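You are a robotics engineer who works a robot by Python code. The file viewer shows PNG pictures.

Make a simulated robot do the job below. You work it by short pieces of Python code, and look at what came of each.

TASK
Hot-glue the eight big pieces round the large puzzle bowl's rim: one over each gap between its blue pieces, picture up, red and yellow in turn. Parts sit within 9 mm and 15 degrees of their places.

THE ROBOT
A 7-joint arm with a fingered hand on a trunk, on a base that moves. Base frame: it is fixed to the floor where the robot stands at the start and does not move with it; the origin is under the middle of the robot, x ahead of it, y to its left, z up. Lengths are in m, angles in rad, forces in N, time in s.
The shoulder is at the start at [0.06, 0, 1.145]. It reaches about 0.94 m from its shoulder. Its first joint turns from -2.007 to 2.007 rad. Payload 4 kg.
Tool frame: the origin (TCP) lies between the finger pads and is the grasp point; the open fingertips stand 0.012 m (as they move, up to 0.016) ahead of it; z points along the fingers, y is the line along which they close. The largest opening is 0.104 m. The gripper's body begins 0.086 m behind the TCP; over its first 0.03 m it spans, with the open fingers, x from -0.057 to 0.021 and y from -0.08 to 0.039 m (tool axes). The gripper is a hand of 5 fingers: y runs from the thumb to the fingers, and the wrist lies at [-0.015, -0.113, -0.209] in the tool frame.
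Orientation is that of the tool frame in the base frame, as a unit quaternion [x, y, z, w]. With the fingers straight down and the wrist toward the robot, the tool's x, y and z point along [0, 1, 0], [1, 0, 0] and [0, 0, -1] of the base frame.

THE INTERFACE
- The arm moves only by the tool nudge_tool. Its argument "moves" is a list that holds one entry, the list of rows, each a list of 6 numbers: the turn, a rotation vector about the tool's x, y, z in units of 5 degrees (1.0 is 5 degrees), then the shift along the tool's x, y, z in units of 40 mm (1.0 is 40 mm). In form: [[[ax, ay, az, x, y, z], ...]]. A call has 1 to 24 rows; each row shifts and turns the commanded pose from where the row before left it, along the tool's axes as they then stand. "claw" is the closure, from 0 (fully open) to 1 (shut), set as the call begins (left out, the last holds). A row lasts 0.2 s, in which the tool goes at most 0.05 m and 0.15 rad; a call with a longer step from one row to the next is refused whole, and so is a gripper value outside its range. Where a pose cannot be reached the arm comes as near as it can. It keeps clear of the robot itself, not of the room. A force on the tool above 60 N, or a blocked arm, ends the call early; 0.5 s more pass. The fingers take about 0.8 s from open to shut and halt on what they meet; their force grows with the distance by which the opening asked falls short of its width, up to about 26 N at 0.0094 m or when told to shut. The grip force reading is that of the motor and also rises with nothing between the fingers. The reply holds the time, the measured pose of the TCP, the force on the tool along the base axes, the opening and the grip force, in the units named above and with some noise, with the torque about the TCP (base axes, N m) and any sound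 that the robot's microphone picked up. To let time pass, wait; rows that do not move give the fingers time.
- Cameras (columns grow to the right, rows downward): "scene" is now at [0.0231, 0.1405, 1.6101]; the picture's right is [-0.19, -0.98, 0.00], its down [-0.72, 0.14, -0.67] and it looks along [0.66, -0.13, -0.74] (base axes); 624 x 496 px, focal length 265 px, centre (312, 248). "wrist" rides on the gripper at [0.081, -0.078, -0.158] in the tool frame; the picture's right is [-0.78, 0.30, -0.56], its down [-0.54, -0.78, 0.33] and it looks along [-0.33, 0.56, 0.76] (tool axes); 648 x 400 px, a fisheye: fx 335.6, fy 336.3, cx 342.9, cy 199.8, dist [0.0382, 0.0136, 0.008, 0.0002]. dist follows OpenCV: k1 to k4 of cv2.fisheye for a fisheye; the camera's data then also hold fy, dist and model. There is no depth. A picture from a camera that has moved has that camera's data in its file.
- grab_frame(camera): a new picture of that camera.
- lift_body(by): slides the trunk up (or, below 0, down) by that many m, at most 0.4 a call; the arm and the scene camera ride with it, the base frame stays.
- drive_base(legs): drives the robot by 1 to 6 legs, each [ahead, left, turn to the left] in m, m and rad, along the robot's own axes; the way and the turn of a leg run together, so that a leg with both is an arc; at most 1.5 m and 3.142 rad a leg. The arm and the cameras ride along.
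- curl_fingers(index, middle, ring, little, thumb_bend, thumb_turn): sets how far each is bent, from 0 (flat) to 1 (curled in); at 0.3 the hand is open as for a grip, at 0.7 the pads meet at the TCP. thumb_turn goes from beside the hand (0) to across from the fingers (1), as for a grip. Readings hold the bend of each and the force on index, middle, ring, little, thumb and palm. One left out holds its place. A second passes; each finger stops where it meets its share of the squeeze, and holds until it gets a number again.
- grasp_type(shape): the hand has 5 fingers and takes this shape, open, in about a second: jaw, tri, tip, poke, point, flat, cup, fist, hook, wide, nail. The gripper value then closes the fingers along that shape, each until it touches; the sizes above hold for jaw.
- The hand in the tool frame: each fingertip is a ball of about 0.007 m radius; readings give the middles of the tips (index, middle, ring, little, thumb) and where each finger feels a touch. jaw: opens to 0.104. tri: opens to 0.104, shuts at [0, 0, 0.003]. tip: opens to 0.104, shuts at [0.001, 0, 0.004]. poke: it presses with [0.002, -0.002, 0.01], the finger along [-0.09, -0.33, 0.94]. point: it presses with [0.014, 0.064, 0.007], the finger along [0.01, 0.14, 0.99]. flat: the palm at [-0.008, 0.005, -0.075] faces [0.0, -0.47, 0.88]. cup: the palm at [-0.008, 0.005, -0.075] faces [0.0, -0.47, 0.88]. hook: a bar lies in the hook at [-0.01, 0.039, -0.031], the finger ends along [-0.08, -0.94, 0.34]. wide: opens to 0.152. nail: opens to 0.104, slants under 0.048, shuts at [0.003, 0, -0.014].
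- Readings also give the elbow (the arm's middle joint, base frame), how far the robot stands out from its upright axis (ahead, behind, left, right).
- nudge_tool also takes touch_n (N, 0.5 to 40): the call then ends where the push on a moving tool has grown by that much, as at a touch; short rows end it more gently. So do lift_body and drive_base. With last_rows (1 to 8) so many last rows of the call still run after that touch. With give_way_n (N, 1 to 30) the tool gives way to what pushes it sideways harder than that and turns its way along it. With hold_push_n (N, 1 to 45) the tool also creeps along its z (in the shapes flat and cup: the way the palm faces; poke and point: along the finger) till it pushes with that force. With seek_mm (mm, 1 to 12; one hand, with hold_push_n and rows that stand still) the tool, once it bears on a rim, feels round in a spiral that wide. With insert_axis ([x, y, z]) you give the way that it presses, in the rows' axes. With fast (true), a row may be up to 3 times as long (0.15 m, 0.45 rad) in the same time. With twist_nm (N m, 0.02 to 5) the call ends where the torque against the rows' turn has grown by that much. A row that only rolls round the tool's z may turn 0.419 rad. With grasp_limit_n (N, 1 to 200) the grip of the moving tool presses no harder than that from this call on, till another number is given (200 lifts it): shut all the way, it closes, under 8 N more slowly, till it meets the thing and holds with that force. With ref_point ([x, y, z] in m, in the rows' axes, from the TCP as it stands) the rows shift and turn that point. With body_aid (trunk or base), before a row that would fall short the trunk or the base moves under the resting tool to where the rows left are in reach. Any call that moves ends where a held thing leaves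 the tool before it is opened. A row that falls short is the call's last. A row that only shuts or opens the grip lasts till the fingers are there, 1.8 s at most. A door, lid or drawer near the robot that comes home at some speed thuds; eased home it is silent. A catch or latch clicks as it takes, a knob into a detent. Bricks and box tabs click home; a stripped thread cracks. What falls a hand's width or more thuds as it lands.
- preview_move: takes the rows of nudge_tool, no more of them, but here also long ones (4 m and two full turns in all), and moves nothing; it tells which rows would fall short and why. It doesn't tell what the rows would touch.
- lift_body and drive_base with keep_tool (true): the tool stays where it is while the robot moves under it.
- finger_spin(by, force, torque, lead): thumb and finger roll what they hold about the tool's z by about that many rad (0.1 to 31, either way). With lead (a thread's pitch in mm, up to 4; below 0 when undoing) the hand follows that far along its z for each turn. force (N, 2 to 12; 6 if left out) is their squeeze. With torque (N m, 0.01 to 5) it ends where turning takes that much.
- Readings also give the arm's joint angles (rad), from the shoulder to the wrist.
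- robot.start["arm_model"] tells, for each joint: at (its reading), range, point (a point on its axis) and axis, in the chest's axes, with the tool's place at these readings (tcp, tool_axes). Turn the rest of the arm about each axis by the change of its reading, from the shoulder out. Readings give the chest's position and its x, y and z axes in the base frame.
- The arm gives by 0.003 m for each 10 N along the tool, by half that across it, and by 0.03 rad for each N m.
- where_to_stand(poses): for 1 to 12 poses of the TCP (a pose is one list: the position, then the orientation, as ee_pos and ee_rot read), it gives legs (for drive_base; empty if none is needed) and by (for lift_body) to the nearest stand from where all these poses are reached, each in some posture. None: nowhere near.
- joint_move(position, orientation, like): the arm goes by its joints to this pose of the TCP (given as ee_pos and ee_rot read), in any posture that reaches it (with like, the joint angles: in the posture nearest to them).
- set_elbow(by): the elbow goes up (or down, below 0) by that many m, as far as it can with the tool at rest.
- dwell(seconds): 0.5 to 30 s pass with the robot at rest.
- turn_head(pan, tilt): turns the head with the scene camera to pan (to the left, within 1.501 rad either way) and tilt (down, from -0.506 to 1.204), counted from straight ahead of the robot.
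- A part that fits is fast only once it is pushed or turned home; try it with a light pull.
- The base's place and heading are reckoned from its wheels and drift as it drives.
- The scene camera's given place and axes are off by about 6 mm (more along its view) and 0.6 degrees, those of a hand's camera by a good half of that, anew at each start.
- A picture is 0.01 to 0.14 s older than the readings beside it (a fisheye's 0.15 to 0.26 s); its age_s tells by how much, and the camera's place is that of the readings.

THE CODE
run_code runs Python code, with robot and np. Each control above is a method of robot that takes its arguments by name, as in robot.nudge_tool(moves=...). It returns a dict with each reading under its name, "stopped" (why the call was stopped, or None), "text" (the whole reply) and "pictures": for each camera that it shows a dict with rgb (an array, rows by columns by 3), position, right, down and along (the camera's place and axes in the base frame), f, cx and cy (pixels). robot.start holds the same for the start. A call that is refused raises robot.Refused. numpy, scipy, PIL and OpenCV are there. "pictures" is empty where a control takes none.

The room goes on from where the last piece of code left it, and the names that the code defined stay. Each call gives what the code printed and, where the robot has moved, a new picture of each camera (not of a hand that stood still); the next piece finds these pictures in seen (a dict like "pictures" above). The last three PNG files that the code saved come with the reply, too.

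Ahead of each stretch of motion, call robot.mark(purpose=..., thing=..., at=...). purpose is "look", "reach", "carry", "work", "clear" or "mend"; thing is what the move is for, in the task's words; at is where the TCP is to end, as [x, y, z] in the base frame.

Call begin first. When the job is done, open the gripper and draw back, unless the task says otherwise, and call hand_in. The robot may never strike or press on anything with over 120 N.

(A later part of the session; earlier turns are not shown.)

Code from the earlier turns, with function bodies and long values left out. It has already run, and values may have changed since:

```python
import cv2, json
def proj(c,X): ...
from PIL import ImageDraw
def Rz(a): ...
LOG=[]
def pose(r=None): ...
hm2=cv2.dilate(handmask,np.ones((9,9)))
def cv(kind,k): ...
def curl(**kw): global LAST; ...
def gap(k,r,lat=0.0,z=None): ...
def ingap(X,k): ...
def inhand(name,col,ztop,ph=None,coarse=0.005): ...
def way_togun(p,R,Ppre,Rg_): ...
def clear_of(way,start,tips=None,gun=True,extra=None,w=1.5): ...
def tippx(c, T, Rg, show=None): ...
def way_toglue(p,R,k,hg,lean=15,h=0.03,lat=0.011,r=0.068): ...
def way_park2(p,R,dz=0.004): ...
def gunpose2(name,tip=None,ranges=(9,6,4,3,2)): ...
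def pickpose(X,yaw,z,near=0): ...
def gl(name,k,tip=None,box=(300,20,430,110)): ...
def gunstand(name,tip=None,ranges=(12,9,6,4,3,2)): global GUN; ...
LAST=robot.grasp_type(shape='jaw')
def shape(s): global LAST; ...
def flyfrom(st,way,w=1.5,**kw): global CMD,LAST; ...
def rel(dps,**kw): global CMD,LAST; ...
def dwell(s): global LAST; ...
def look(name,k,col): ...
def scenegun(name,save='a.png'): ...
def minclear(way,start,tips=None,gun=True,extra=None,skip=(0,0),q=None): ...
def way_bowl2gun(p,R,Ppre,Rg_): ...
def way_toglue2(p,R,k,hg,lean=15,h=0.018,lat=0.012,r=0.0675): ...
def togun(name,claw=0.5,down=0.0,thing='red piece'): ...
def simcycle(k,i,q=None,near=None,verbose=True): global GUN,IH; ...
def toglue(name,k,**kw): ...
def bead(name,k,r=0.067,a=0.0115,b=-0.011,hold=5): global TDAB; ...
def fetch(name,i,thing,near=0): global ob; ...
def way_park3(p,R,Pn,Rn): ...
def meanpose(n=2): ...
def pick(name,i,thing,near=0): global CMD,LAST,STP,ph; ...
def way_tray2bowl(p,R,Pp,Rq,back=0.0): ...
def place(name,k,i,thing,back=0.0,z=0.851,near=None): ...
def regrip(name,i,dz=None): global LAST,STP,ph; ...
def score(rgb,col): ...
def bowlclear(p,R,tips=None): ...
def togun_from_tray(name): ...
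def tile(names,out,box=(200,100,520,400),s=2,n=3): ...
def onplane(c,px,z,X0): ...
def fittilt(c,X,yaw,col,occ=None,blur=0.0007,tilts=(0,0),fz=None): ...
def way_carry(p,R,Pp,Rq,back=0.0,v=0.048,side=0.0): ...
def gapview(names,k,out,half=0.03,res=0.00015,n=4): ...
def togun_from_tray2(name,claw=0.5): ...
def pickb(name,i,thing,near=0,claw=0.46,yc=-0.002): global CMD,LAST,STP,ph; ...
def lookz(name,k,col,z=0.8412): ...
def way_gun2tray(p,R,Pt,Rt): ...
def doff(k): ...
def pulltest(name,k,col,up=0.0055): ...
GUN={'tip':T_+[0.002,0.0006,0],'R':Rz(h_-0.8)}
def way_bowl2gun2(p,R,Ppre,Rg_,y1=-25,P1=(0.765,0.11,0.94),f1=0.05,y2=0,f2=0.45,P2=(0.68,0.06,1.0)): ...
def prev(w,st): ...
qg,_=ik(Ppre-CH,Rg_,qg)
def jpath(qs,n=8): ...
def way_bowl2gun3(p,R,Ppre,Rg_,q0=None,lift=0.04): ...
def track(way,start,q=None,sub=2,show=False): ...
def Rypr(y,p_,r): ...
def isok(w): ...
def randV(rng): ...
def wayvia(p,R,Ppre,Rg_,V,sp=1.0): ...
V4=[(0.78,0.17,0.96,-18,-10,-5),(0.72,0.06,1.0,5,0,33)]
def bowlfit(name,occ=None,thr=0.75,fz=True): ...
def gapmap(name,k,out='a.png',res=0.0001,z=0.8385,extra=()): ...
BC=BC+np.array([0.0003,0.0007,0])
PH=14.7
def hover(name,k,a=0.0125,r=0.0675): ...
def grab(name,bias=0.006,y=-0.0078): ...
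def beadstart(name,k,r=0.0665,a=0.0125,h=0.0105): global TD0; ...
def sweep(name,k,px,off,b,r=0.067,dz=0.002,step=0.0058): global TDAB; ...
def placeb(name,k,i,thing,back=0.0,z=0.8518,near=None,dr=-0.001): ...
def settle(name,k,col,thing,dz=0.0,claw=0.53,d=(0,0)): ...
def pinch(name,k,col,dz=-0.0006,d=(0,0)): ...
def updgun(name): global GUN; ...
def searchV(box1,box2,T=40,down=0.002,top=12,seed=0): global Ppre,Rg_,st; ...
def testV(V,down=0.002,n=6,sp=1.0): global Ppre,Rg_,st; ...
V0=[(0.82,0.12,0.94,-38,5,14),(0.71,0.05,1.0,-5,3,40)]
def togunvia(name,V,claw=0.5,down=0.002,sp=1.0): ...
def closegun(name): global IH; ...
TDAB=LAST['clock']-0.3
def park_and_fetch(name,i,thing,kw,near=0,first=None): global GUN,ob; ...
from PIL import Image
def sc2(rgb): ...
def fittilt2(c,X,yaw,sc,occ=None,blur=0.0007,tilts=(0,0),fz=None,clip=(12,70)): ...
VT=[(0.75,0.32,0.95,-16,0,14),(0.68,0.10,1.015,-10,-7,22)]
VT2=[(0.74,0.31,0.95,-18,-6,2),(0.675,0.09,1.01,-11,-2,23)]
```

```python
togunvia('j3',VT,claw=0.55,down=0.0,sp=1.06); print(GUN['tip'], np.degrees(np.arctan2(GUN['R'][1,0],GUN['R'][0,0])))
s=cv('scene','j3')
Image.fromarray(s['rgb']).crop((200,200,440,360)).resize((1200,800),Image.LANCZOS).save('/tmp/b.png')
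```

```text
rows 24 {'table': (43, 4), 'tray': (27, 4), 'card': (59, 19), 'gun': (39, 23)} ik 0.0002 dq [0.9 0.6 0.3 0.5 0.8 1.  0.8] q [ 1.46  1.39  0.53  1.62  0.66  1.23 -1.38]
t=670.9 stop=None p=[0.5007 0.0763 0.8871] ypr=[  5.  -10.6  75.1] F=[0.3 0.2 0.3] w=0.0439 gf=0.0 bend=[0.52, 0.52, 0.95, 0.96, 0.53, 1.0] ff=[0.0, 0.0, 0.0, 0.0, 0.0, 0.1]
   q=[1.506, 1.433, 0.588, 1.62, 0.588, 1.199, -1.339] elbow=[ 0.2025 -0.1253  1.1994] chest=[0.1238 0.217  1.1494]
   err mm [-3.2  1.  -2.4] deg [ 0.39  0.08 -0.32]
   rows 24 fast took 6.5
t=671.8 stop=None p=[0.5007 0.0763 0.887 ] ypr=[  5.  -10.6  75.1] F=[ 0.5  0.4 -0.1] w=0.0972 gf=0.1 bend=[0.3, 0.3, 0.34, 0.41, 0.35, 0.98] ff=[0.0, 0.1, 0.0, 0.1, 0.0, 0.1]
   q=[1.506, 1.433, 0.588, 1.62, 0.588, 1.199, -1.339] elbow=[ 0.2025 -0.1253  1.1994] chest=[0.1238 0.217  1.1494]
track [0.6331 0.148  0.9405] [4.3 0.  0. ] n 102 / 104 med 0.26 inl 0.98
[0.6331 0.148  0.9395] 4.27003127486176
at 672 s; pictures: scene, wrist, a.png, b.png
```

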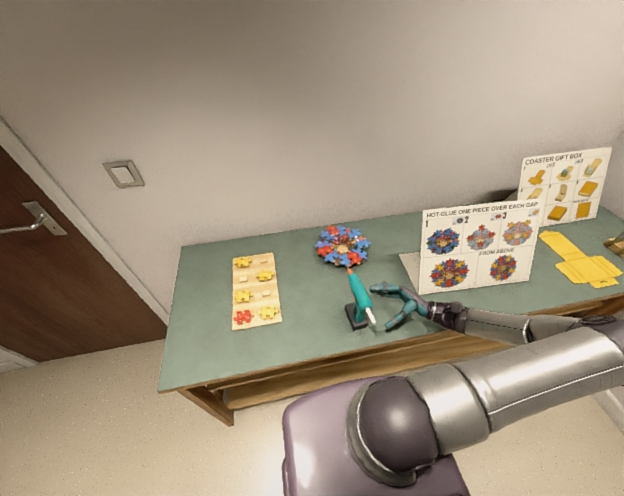

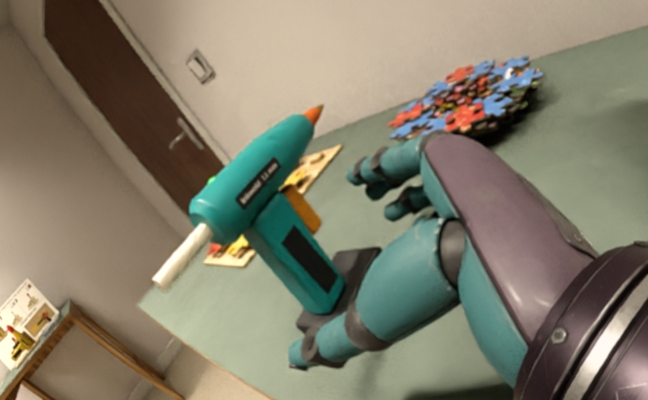

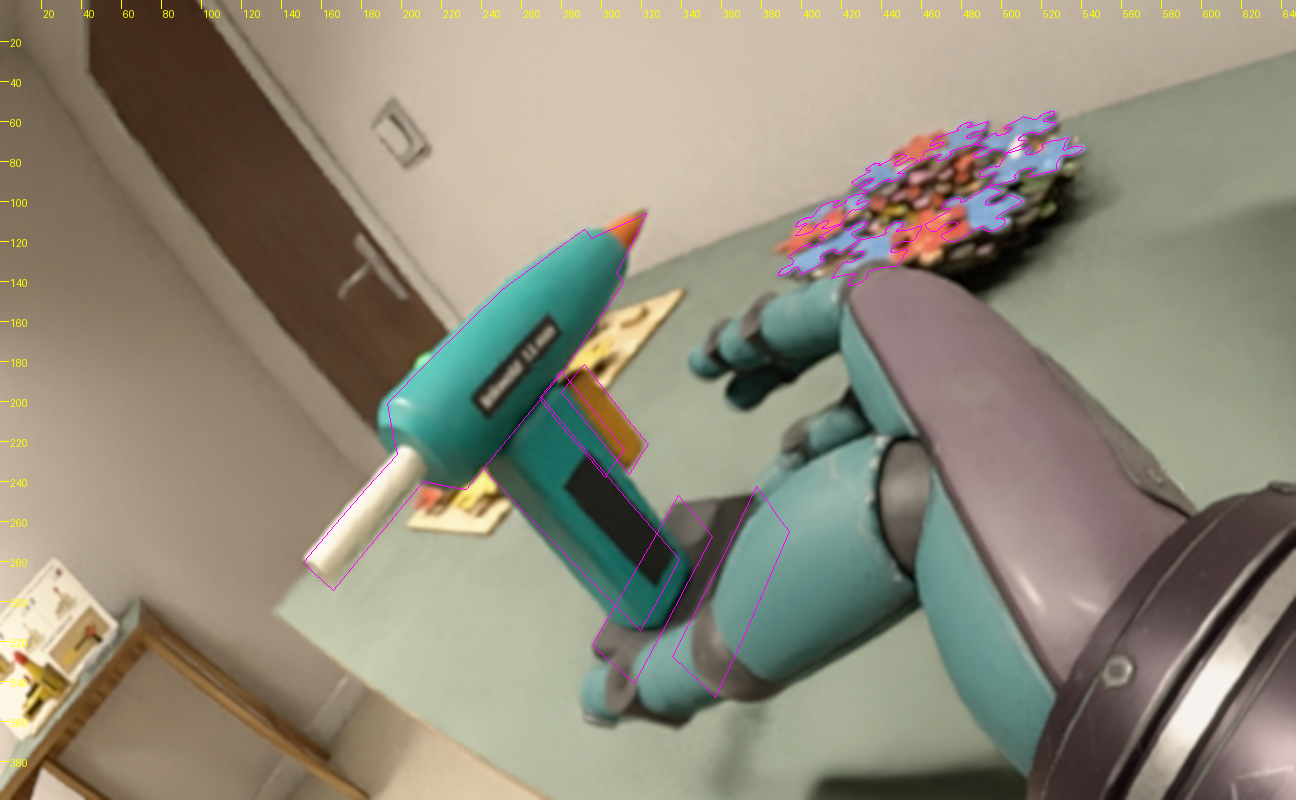

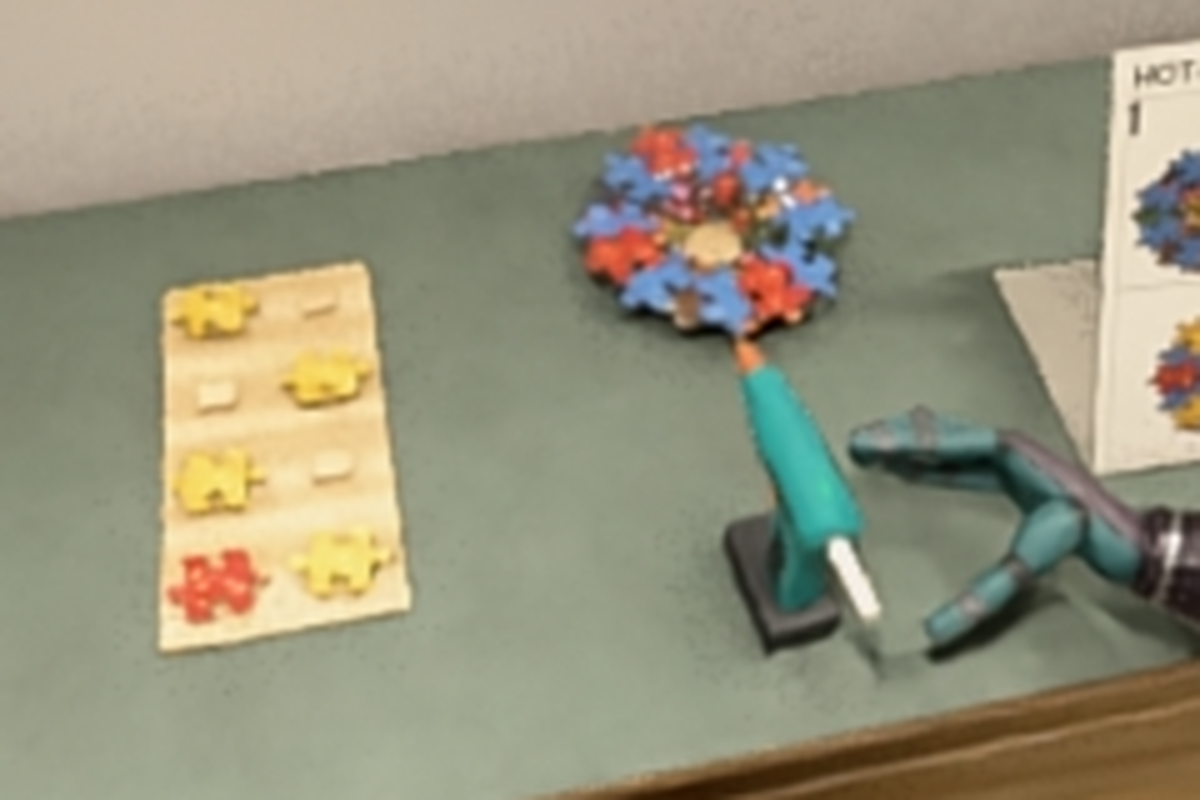

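```python
ok=grab('j4',bias=0.0025,y=-0.007); print(ok)
```

```text
t=673.8 stop=None p=[0.5093 0.1339 0.8728] ypr=[  7.1 -10.4  74.6] F=[-0.8  0.2 -0.6] w=0.0981 gf=0.0 bend=[0.3, 0.3, 0.3, 0.33, 0.34, 0.97] ff=[0.0, 0.0, 0.1, 0.0, 0.0, 0.0]
   q=[1.457, 1.478, 0.607, 1.707, 0.597, 1.072, -1.4] elbow=[ 0.2222 -0.1274  1.1841] chest=[0.1239 0.2172 1.1494]
   err mm [-0.9  1.3  0.3] deg [-0.12  0.22 -0.04]
   rows 6  took 2.0
   offset [ 0.0017 -0.0057  0.0033]
t=677.4 stop=None p=[0.5105 0.1328 0.8724] ypr=[  7.1 -10.4  74.6] F=[-0.6 -0.8  0.9] w=0.0428 gf=7.8 bend=[0.42, 0.6, 0.55, 0.55, 0.57, 1.0] ff=[3.8, 2.7, 0.0, 0.1, 7.0, 0.1]
   q=[1.456, 1.48, 0.607, 1.705, 0.597, 1.072, -1.4] elbow=[ 0.2252 -0.1258  1.1802] chest=[0.1237 0.2171 1.1495]
[[0.0055, 0.044, 0.0037], [-0.011, 0.0205, 0.0039], [-0.028, 0.027, 0.0001], [-0.0434, 0.0288, -0.0119], [-0.0001, -0.0251, 0.0026]] [[0.0067, 0.0387, 0.0041], [-0.0099, 0.0137, 0.0042], None, None, [-0.0013, -0.0192, 0.0031]]
track [0.633  0.1476 0.9415] [ 4.4 -0.2  0.5] n 96 / 104 med 0.25 inl 0.97
   tip px [359.4  66.5]
fingers on gun [[-0.0813, 0.0021, -0.0555], [-0.1014, -0.0032, -0.0754], [-0.1482, -0.0038, -0.0728]]
True
at 677 s; pictures: scene, wrist
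```

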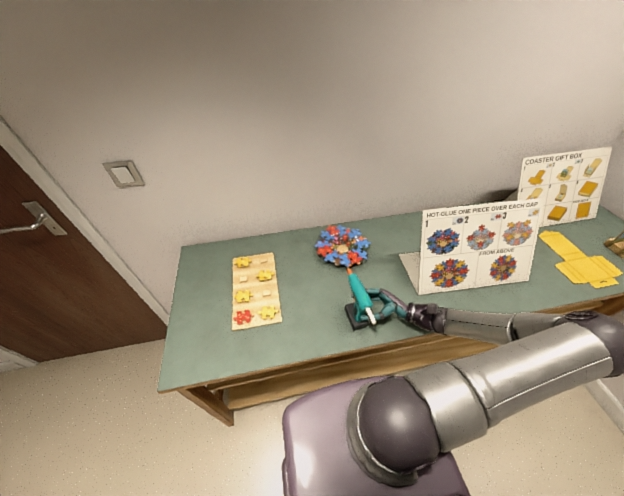

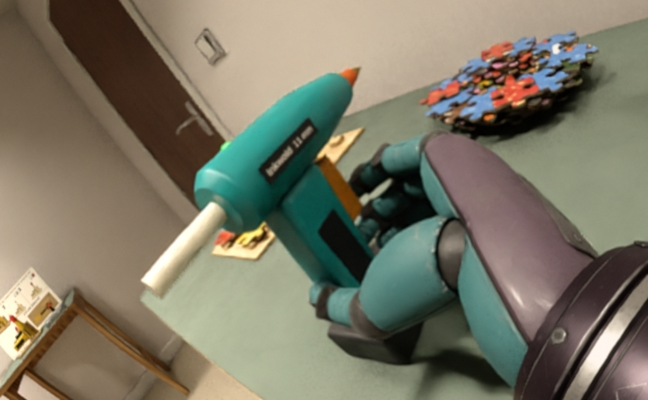

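```python
print(hover('j5',6,a=0.012,r=0.067))
```

```text
   rows 20 {'table': (29, 3), 'card': (67, 17), 'bowl': (37, 17)} ik 0.0002 dq [0.3 0.2 0.2 0.1 0.9 0.4 0.5] q [ 1.12  1.26  0.9   1.8   2.32  0.37 -0.7 ]
t=682.6 stop=None p=[0.79   0.1013 0.9767] ypr=[-20.5  69.3 135.2] F=[-0.8  0.2 -3.7] w=0.0409 gf=14.6 bend=[0.42, 0.59, 0.55, 0.55, 0.58, 1.0] ff=[6.6, 7.7, 0.1, 0.2, 10.8, 0.0]
   q=[1.124, 1.271, 0.897, 1.794, 2.297, 0.374, -0.689] elbow=[ 0.3258 -0.0811  1.2527] chest=[0.1263 0.2186 1.1487]
   err mm [-0.6 -1.9  1.4] deg [-0.12 -0.22  0.14]
   rows 20  took 5.2
[[0.0055, 0.044, 0.0037], [-0.0113, 0.0204, 0.0041], [-0.028, 0.027, 0.0001], [-0.0434, 0.0288, -0.0119], [-0.0004, -0.0226, 0.0023]] [[0.0056, 0.0392, 0.0037], [-0.0099, 0.0167, 0.0039], None, None, [-0.0009, -0.0165, 0.0031]]
track [0.8447 0.0355 0.8605] [-1.8 75.2 73. ] n 90 / 104 med 0.25 inl 0.97
   tip px [350.2  64.2]
tip in gap [0.072  0.0079 0.0222]
fingers on gun [[-0.0834, 0.0012, -0.0564], [-0.1045, -0.0024, -0.076], [-0.1485, -0.0044, -0.0707]]
ring offsets [[6.0, -2.2, -3.6, -0.5, 0.9], [7.0, -1.7, -3.3, 0.2, 0.9]]
j5 n 2 bowl dx,dy,dphi,dz [-2.43 -3.61  0.01  0.48] rms 0.21
[-2.4277 -3.6127  0.0109  0.4773]
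at 683 s; pictures: scene, wrist, a.png, b.png
```

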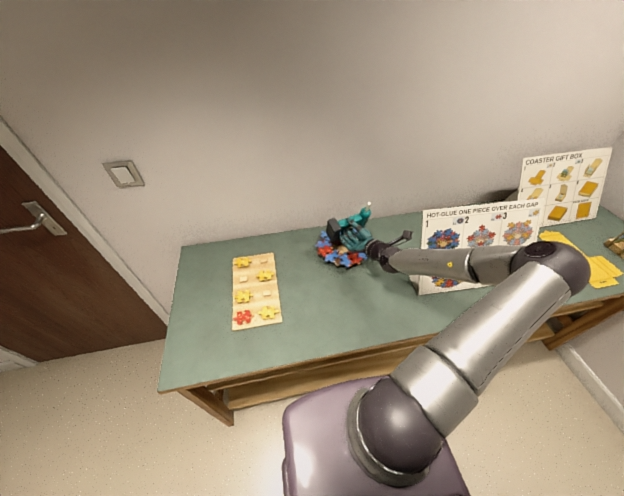

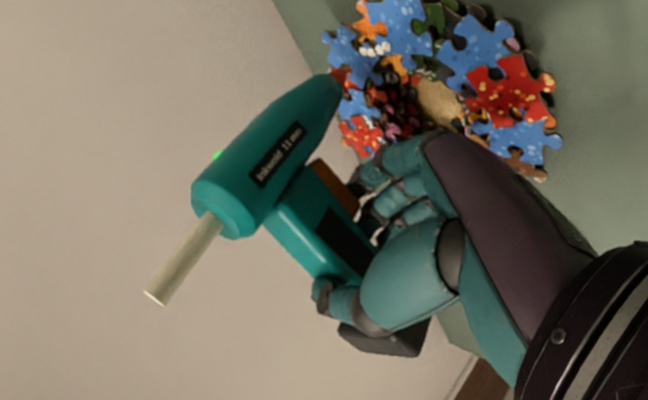

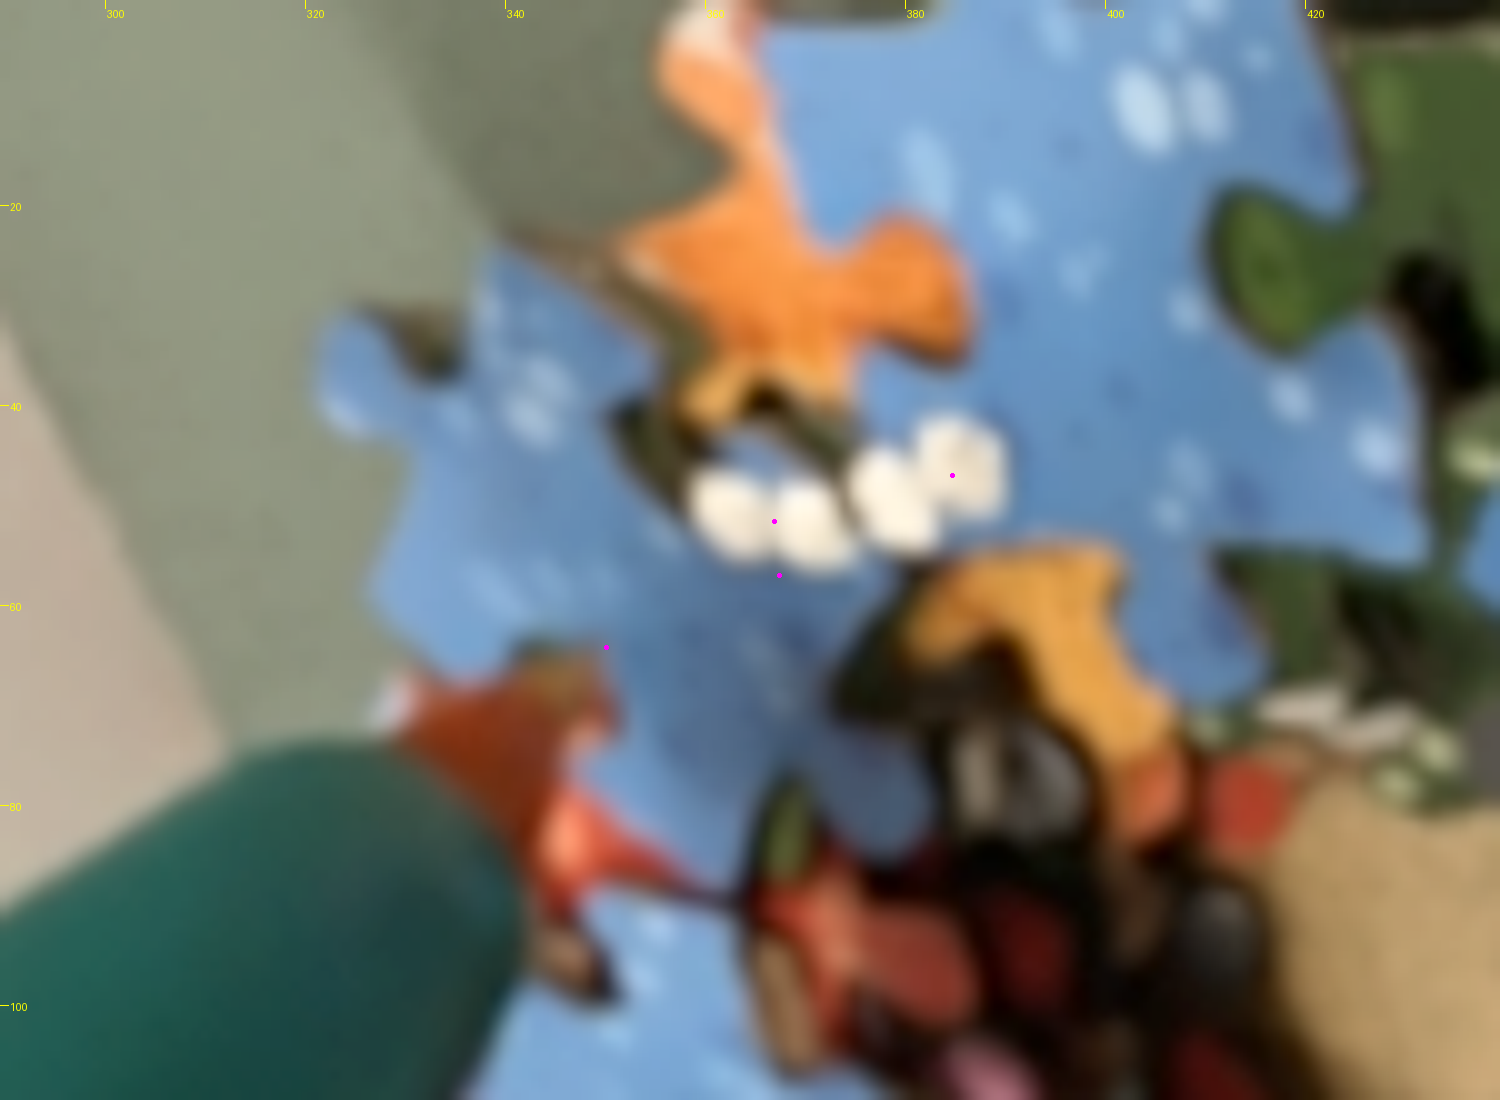

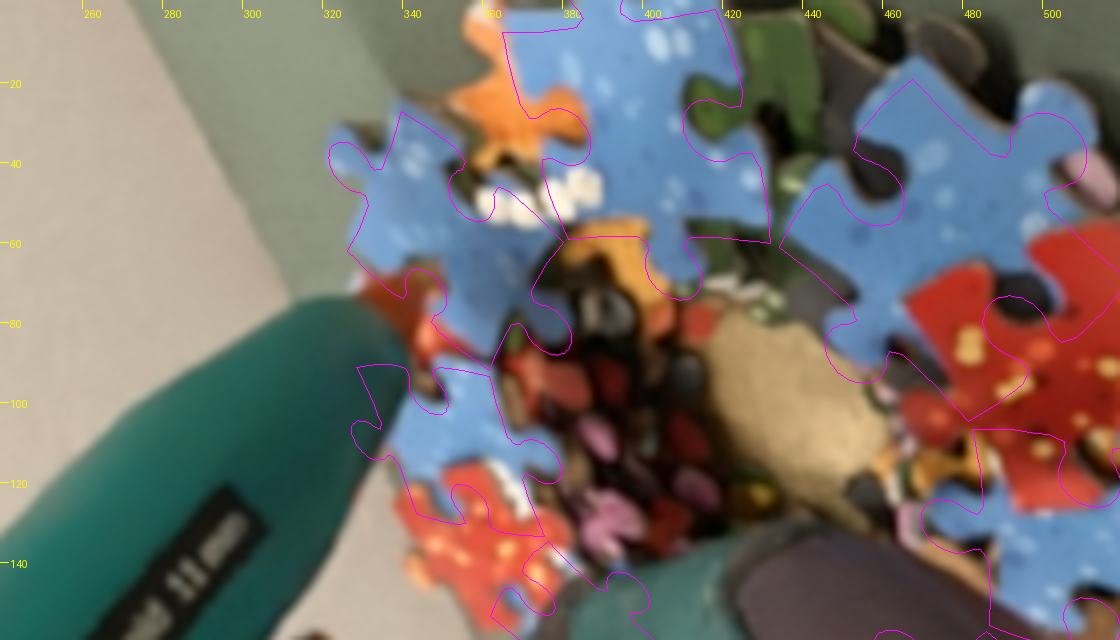

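```python
T,Rg=beadstart('j6',6,r=0.0665,a=0.012,h=0.0115)
```

```text
t=683.9 stop=None p=[0.7875 0.107  0.9653] ypr=[-20.5  69.3 135.2] F=[ 0.1 -0.2 -3.3] w=0.0374 gf=25.6 bend=[0.44, 0.58, 0.56, 0.55, 0.6, 1.0] ff=[11.1, 12.8, 0.0, 0.0, 20.5, 0.0]
   q=[1.108, 1.283, 0.873, 1.799, 2.306, 0.403, -0.703] elbow=[ 0.3336 -0.0806  1.2489] chest=[0.1263 0.2186 1.1487]
   err mm [-0.5  0.6 -0.5] deg [0. 0. 0.]
[[0.0057, 0.0407, 0.0041], [-0.0106, 0.0219, 0.0045], [-0.028, 0.0261, 0.0], [-0.0423, 0.0279, -0.0112], [-0.0002, -0.0202, 0.0017]] [[0.0065, 0.0375, 0.0039], [-0.0114, 0.0177, 0.0046], None, None, [-0.0015, -0.0154, 0.0034]]
track [0.8424 0.0419 0.8493] [-2.1 74.8 73.4] n 90 / 104 med 0.25 inl 0.97
   tip px [350.5  63.5]
tip in gap [0.0652 0.0073 0.011 ]
fingers on gun [[-0.088, 0.001, -0.0566], [-0.1045, -0.0024, -0.075], [-0.1475, -0.0051, -0.0698]]
j6 n 1 bowl dx,dy,dphi,dz [-0.87 -1.9  -0.54 -0.  ] rms 0.0
dab would land [0.0667 0.0121]
at 684 s; pictures: scene, wrist, a.png
```

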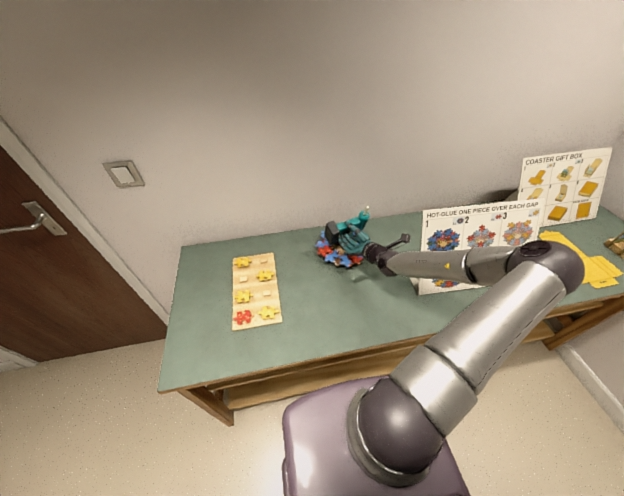

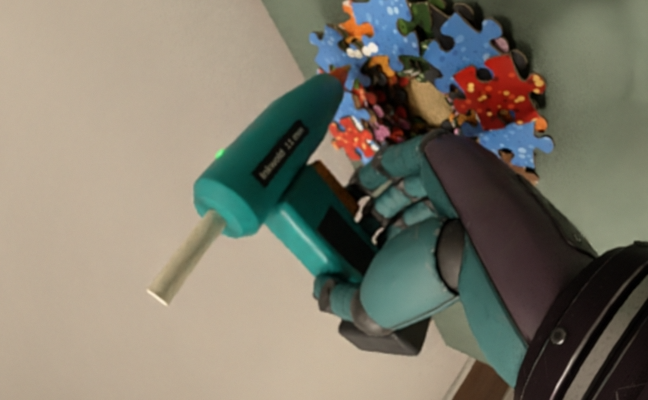

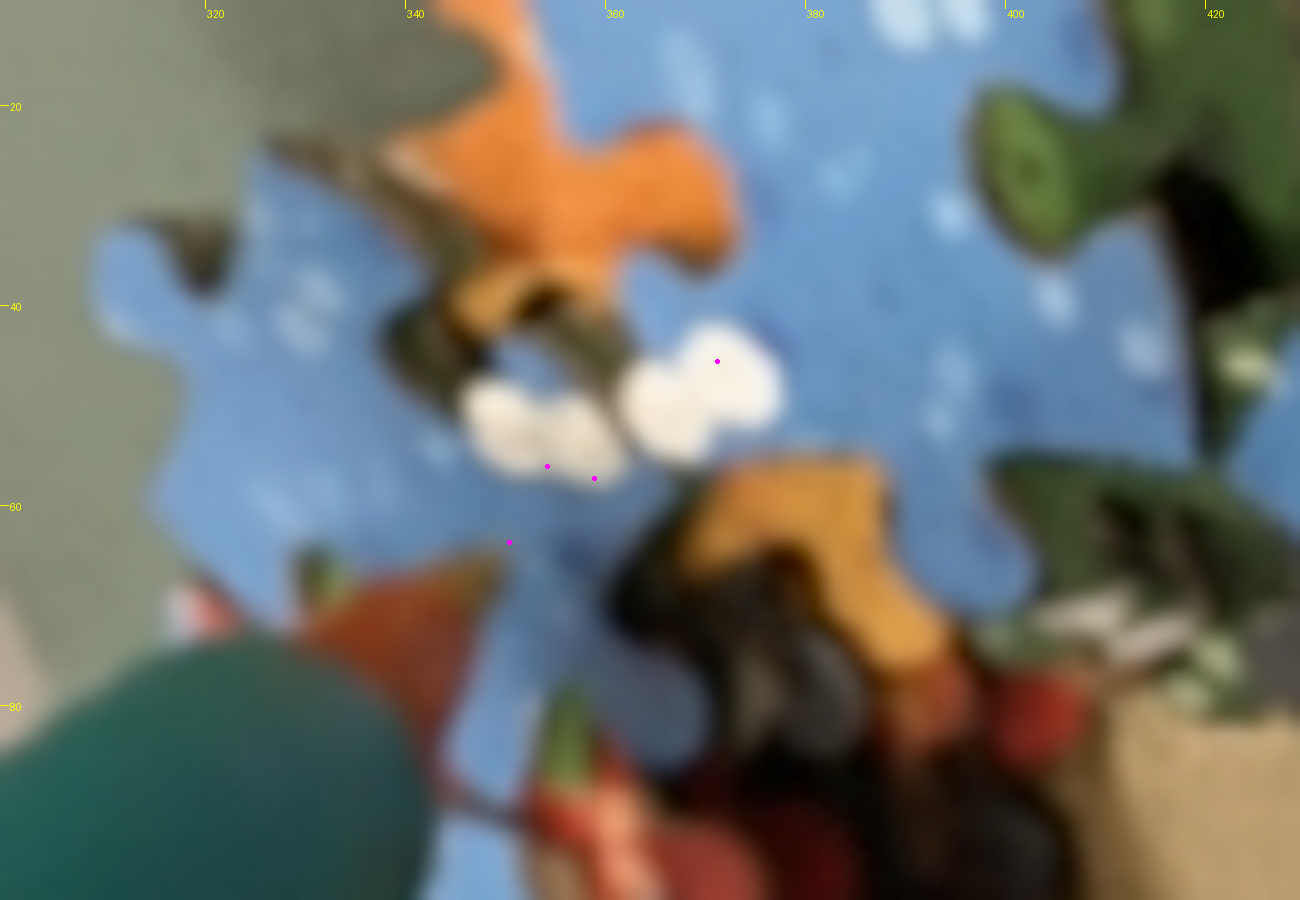

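```python
for j in (185,186,187,236,237,238): print(j,LOG[j]['bend'],LOG[j]['finger forces'],LOG[j]['fingertips'][:2])
curl(middle=0.568)
T,Rg=gl('j7',6,box=(300,10,430,100)); off=bowlfit('j7',hm2); print('dab would land',ingap(T+doff(6),6)[:2])
tile(['j6','j7'],'b.png',box=(320,20,400,80),s=9,n=2)
```

```text
185 [0.46, 0.61, 0.6, 0.6, 0.57, 1.0] [11.2, 13.5, 0.0, 0.0, 21.2, 0.0] [[0.0063, 0.0381, 0.0041], [-0.0109, 0.0181, 0.0048]]
186 [0.46, 0.6, 0.6, 0.6, 0.57, 1.0] [12.1, 11.8, 0.1, 0.0, 20.1, 0.1] [[0.0063, 0.0381, 0.0041], [-0.0117, 0.0198, 0.0054]]
187 [0.44, 0.56, 0.59, 0.6, 0.59, 1.0] [14.1, 6.7, 1.2, 0.1, 18.3, 0.0] [[0.0061, 0.0406, 0.0041], [-0.013, 0.0222, 0.0062]]
236 [0.44, 0.59, 0.56, 0.56, 0.59, 1.0] [10.8, 13.3, 0.1, 0.0, 20.7, 0.0] [[0.0043, 0.041, 0.0039], [-0.0122, 0.0213, 0.005]]
237 [0.44, 0.59, 0.56, 0.56, 0.59, 1.0] [10.5, 13.8, 0.0, 0.0, 20.9, 0.0] [[0.0043, 0.041, 0.0039], [-0.0122, 0.0213, 0.005]]
238 [0.41, 0.52, 0.55, 0.56, 0.61, 1.0] [14.6, 1.0, 2.3, 0.5, 14.1, 0.0] [[0.0056, 0.0456, 0.0039], [-0.0119, 0.0313, 0.0037]]
t=684.8 stop=None p=[0.7876 0.107  0.9654] ypr=[-20.5  69.3 135.2] F=[ 0.1  0.5 -3.4] w=0.0443 gf=17.5 bend=[0.41, 0.52, 0.55, 0.56, 0.61, 1.0] ff=[14.5, 2.5, 1.9, 0.6, 15.2, 0.0]
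   q=[1.108, 1.283, 0.873, 1.799, 2.306, 0.403, -0.702] elbow=[ 0.3336 -0.0806  1.2489] chest=[0.1264 0.2187 1.1487]
   tips [[0.0057, 0.0445, 0.0047], [-0.0123, 0.0302, 0.0053], [-0.0275, 0.0275, 0.0003], [-0.0423, 0.0279, -0.0112], [-0.0026, -0.0138, 0.001]] touch [[0.0079, 0.0405, 0.0039], [-0.0112, 0.0239, 0.0038], [-0.0261, 0.0224, 0.0004], [-0.0484, 0.0282, -0.0132], [-0.0015, -0.0091, 0.0016]]
[[0.0057, 0.0445, 0.0047], [-0.0123, 0.0302, 0.0053], [-0.0275, 0.0275, 0.0003], [-0.0423, 0.0279, -0.0112], [-0.0026, -0.0138, 0.001]] [[0.0079, 0.0405, 0.0039], [-0.0112, 0.0239, 0.0038], [-0.0261, 0.0224, 0.0004], [-0.0484, 0.0282, -0.0132], [-0.0015, -0.0091, 0.0016]]
track [0.8483 0.039  0.8472] [-5.2 71.5 70.6] n 89 / 104 med 0.28 inl 0.96
   tip px [345.6  59.3]
tip in gap [0.0695 0.0122 0.009 ]
fingers on gun [[-0.0898, 0.0018, -0.0574], [-0.1023, -0.0009, -0.0765], [-0.1472, -0.0031, -0.0704]]
j7 n 1 bowl dx,dy,dphi,dz [-0.33 -1.68 -0.44 -0.  ] rms 0.0
dab would land [0.071 0.017]
at 685 s; pictures: scene, wrist, a.png, b.png
```

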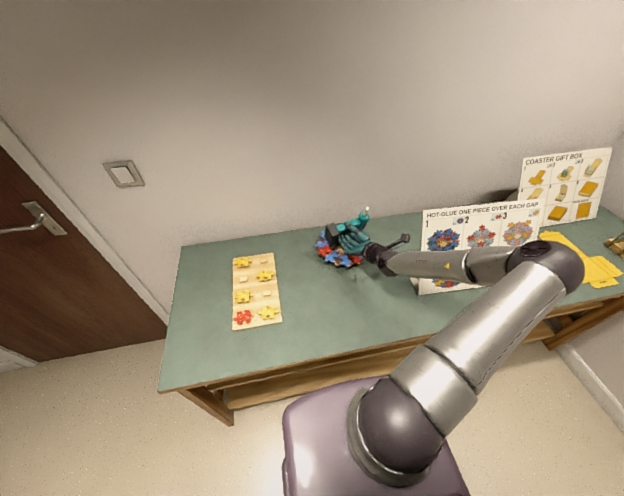

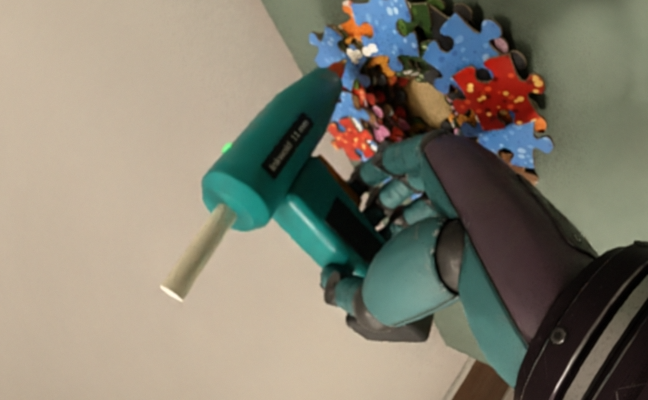

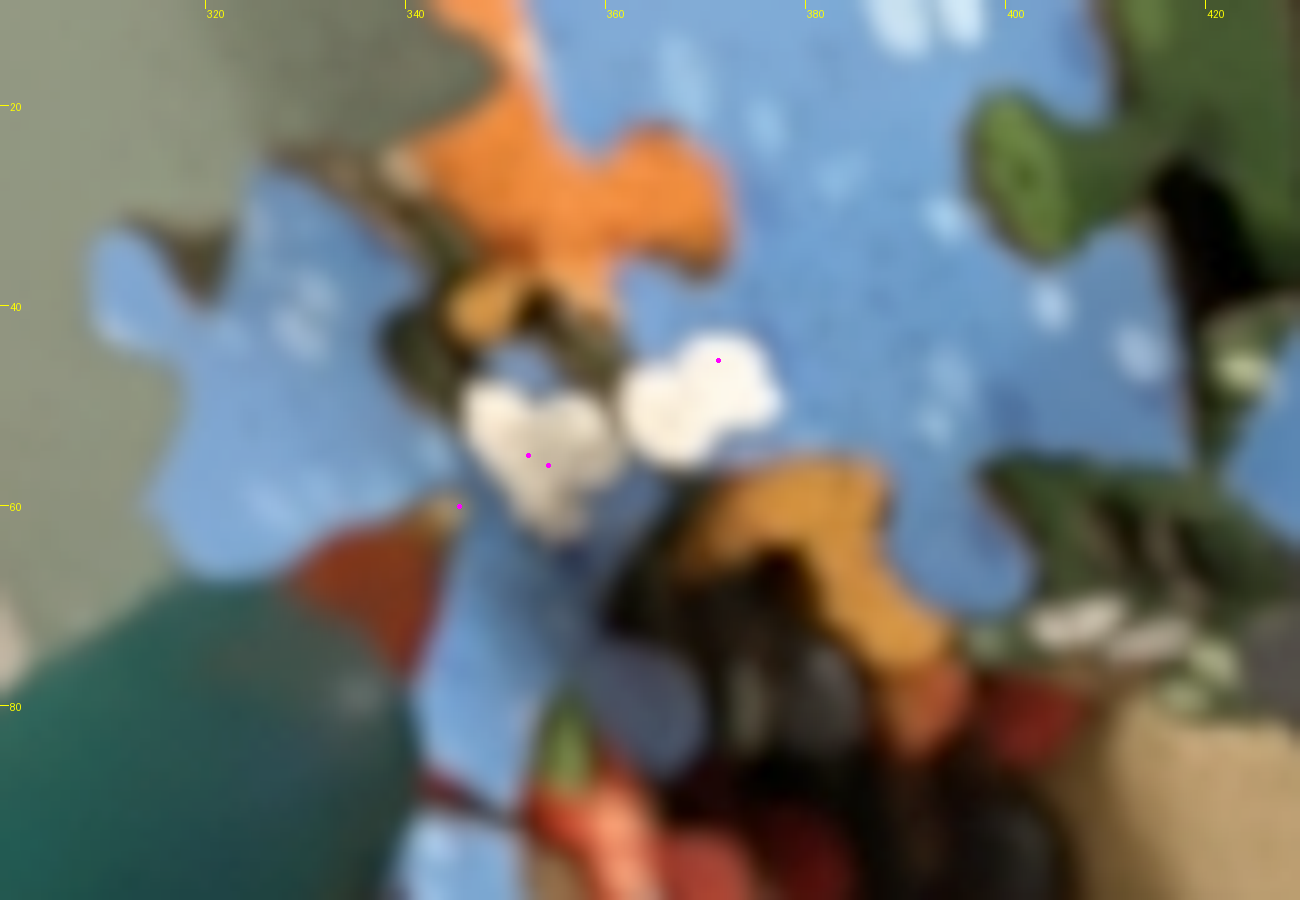

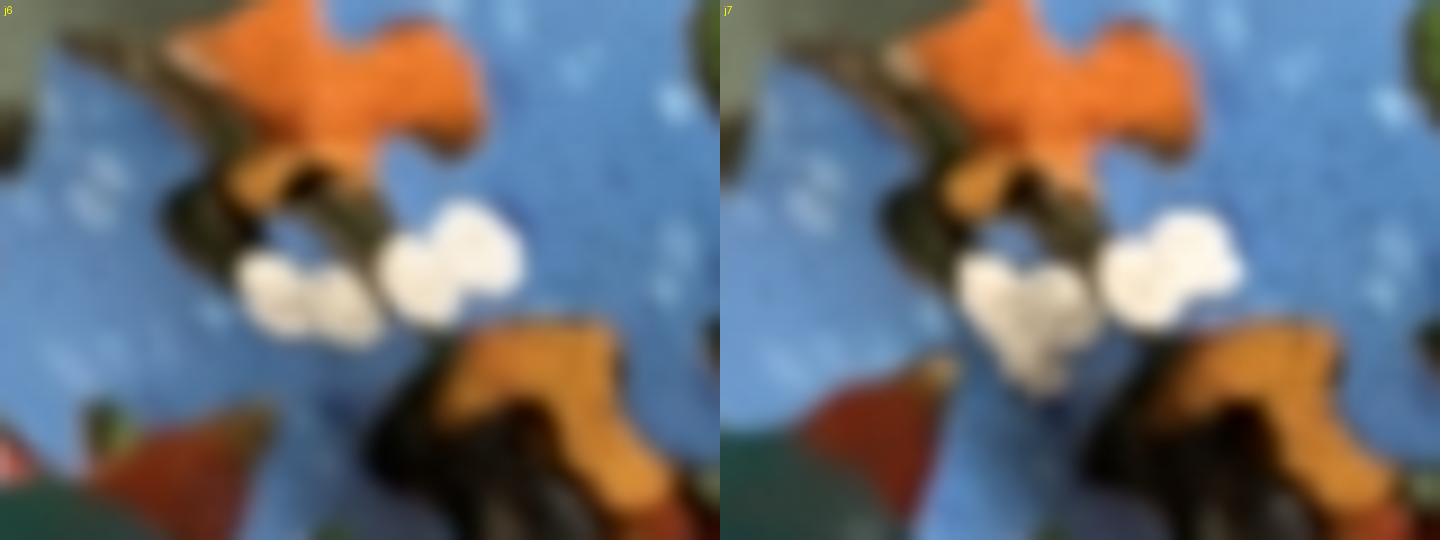

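```python
c=cv('W','j7')
for px in [(354.5,58.5),(349,51.5),(357,53),(366,50.5),(372,47)]:
    print(px,ingap(onplane(c,np.array(px),0.8398,gap(6,0.067))-np.r_[off[:2]*0.001,0],6)[:2])
T,Rg=sweep('j7',6,(349.5,53.5),off,-0.0125,r=0.0665)
curl(index=0.395,middle=0.575)
T,Rg=gl('j8',6,box=(300,10,430,100)); print('age',LAST['clock']-TDAB)
```

```text
(354.5, 58.5) [0.0649 0.0115]
(349, 51.5) [0.0719 0.0121]
(357, 53) [0.0675 0.0055]
(366, 50.5) [ 0.0655 -0.0042]
(372, 47) [ 0.0654 -0.0115]
first dab [0.0703 0.013 ]
t=686.3 stop=None p=[0.7613 0.1058 0.9676] ypr=[-20.5  69.3 135.2] F=[-0.6 -0.4 -2.9] w=0.0443 gf=17.7 bend=[0.41, 0.52, 0.55, 0.56, 0.61, 1.0] ff=[14.6, 2.4, 1.9, 0.5, 15.3, 0.0]
   q=[1.164, 1.262, 0.869, 1.876, 2.299, 0.429, -0.719] elbow=[ 0.3144 -0.0884  1.2563] chest=[0.1261 0.2186 1.1483]
[[0.0061, 0.0439, 0.0047], [-0.0123, 0.0302, 0.0053], [-0.0275, 0.0275, 0.0003], [-0.0423, 0.0279, -0.0112], [-0.0026, -0.0138, 0.001]] [[0.0066, 0.0398, 0.0039], [-0.0113, 0.0243, 0.0045], [-0.0275, 0.0217, -0.0007], [-0.0482, 0.028, -0.0129], [-0.0021, -0.0093, 0.0014]]
track [0.8224 0.0366 0.8493] [-7.  71.9 68.5] n 87 / 104 med 0.27 inl 0.97
   tip px [345.2  59.2]
tip in gap [ 0.0653 -0.0134  0.0111]
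fingers on gun [[-0.0903, 0.002, -0.0571], [-0.1023, -0.0008, -0.0765], [-0.1471, -0.0035, -0.0702]]
t=687.1 stop=None p=[0.7614 0.106  0.9675] ypr=[-20.6  69.2 135.3] F=[-0.6 -0.6 -4.1] w=0.0508 gf=15.5 bend=[0.35, 0.51, 0.54, 0.55, 0.63, 1.0] ff=[6.7, 7.4, 2.5, 1.0, 13.0, 0.0]
   q=[1.164, 1.262, 0.869, 1.876, 2.299, 0.429, -0.721] elbow=[ 0.3141 -0.0865  1.257 ] chest=[0.1262 0.2186 1.1483]
   tips [[0.0064, 0.0534, 0.0031], [-0.0113, 0.0309, 0.005], [-0.0274, 0.0283, -0.0003], [-0.0415, 0.0284, -0.0119], [0.0005, -0.012, 0.0008]] touch [[0.0075, 0.0496, -0.0038], [-0.0103, 0.0266, 0.0052], [-0.0271, 0.0238, 0.0001], [-0.0476, 0.0285, -0.0137], [-0.001, -0.0076, 0.0004]]
[[0.0064, 0.0534, 0.0031], [-0.0113, 0.0309, 0.005], [-0.0274, 0.0283, -0.0003], [-0.0415, 0.0284, -0.0119], [0.0005, -0.012, 0.0008]] [[0.0075, 0.0496, -0.0038], [-0.0103, 0.0266, 0.0052], [-0.0271, 0.0238, 0.0001], [-0.0476, 0.0285, -0.0137], [-0.001, -0.0076, 0.0004]]
track [0.8217 0.0421 0.8416] [ 4.5 73.3 80.1] n 88 / 104 med 0.25 inl 0.97
   tip px [354.8  60.7]
tip in gap [ 0.0598 -0.0127  0.0033]
fingers on gun [[-0.0844, 0.0011, -0.0551], [-0.1038, -0.0007, -0.0761], [-0.1481, -0.0031, -0.0705]]
age 1.1000000000000227
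at 687 s; pictures: scene, wrist, a.png
```

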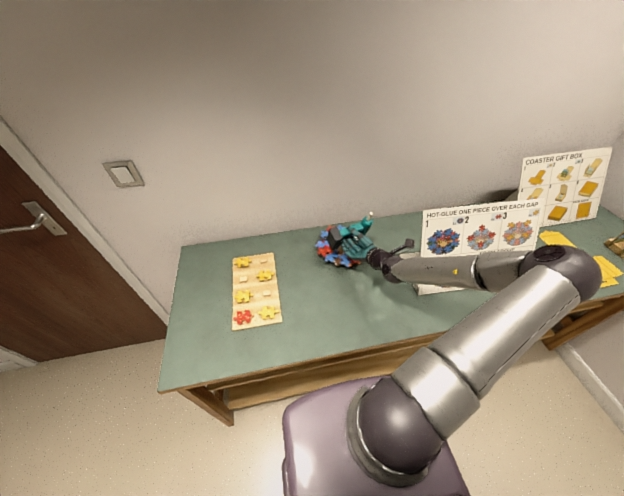

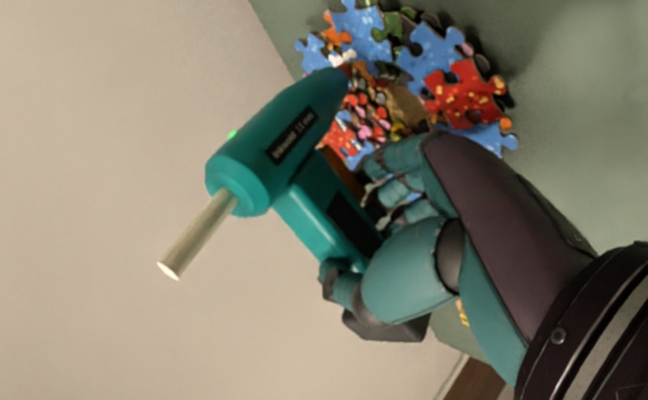

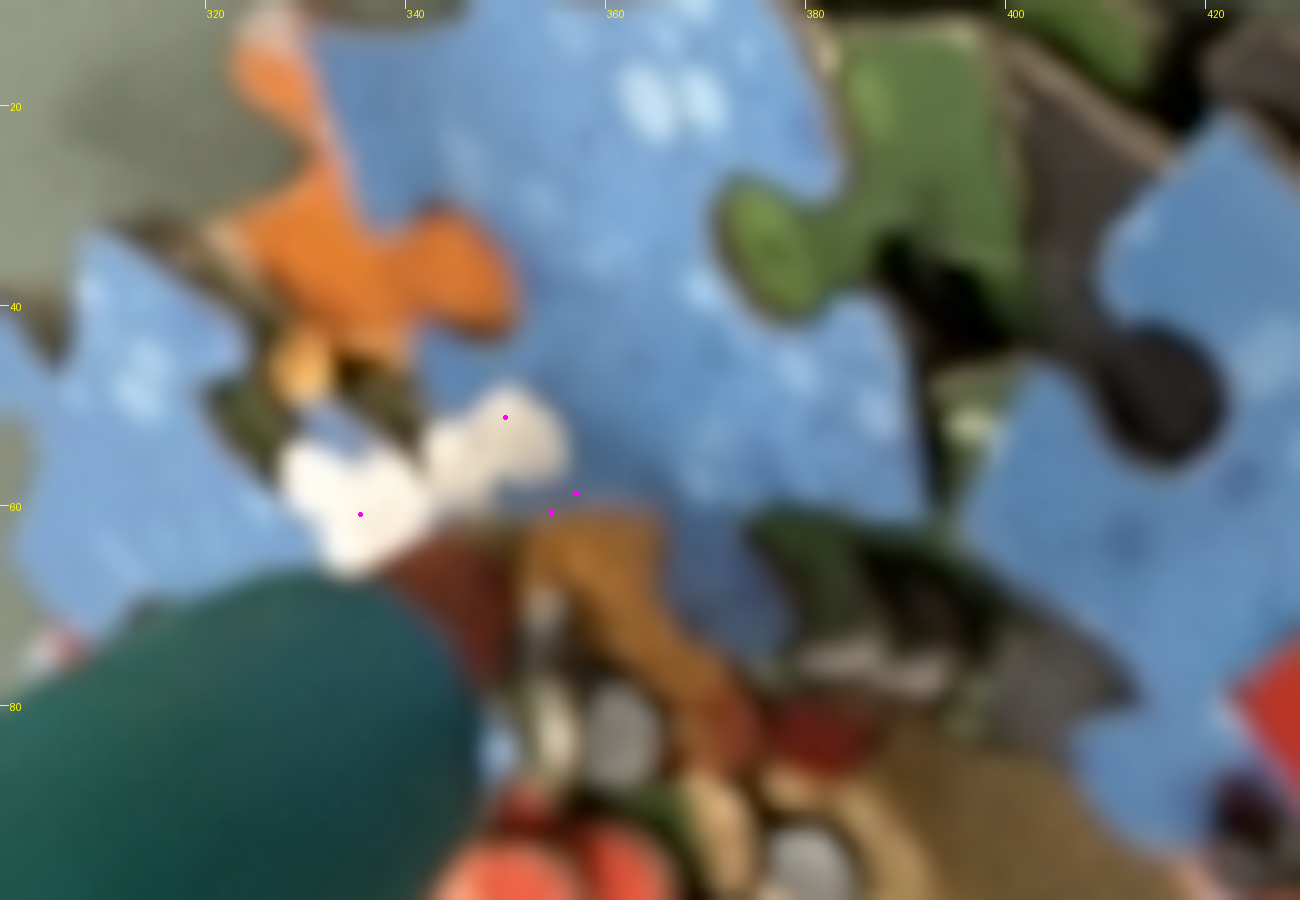

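```python
def rect(name,k,offs=(0,0),z=0.8395,half=0.026,rr=(0.052,0.088),s=14000):
    c=cv('W',name); rs=np.arange(rr[1],rr[0],-1/s); ls=np.arange(half,-half,-1/s)
    Rr,Ll=np.meshgrid(rs,ls,indexing='ij'); Rk=Rz(PH+45*k)
    X=np.c_[Rr.ravel(),Ll.ravel(),0*Rr.ravel()]@Rk.T+np.r_[BC[:2]+np.array(offs[:2])*0.001,z]
    px=proj(c,X).astype(np.float32); im=cv2.remap(c['rgb'],px[:,0].reshape(Rr.shape),px[:,1].reshape(Rr.shape),cv2.INTER_CUBIC)
    I=Image.fromarray(im); d=ImageDraw.Draw(I)
    for l in np.arange(-0.02,0.0201,0.005):
        for r_ in np.arange(0.06,0.0801,0.005):
            x,y=(half-l)*s,(rr[1]-r_)*s; d.ellipse([x-1.5,y-1.5,x+1.5,y+1.5],fill=(255,0,255) if abs(l)>1e-6 and abs(r_-0.065)>1e-6 else (0,255,0))
    d.text((4,4),name,fill=(255,255,0)); return I
def rects(names,k,out='a.png',n=2,offs=None,**kw):
    ims=[]
    for j,nm in enumerate(names):
        try: o=bowlfit(nm,hm2) if offs is None else offs[j]
        except Exception as e: o=(0,0)
        ims.append(rect(nm,k,o,**kw))
    w,h=ims[0].size; I=Image.new('RGB',(w*min(n,len(ims)),h*((len(ims)+n-1)//n)))
    for j,im in enumerate(ims): I.paste(im,(w*(j%n),h*(j//n)))
    I.save(out)
rects(['j6','j7','j7s','j8'],6)
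```

```text
j6 n 1 bowl dx,dy,dphi,dz [-0.87 -1.9  -0.54 -0.  ] rms 0.0
j7 n 1 bowl dx,dy,dphi,dz [-0.33 -1.68 -0.44 -0.  ] rms 0.0
j7s n 1 bowl dx,dy,dphi,dz [-3.85 -1.9   0.18  0.  ] rms 0.0
j8 n 1 bowl dx,dy,dphi,dz [-1.38 -1.32  0.33 -0.  ] rms 0.0
at 687 s; pictures: a.png
```

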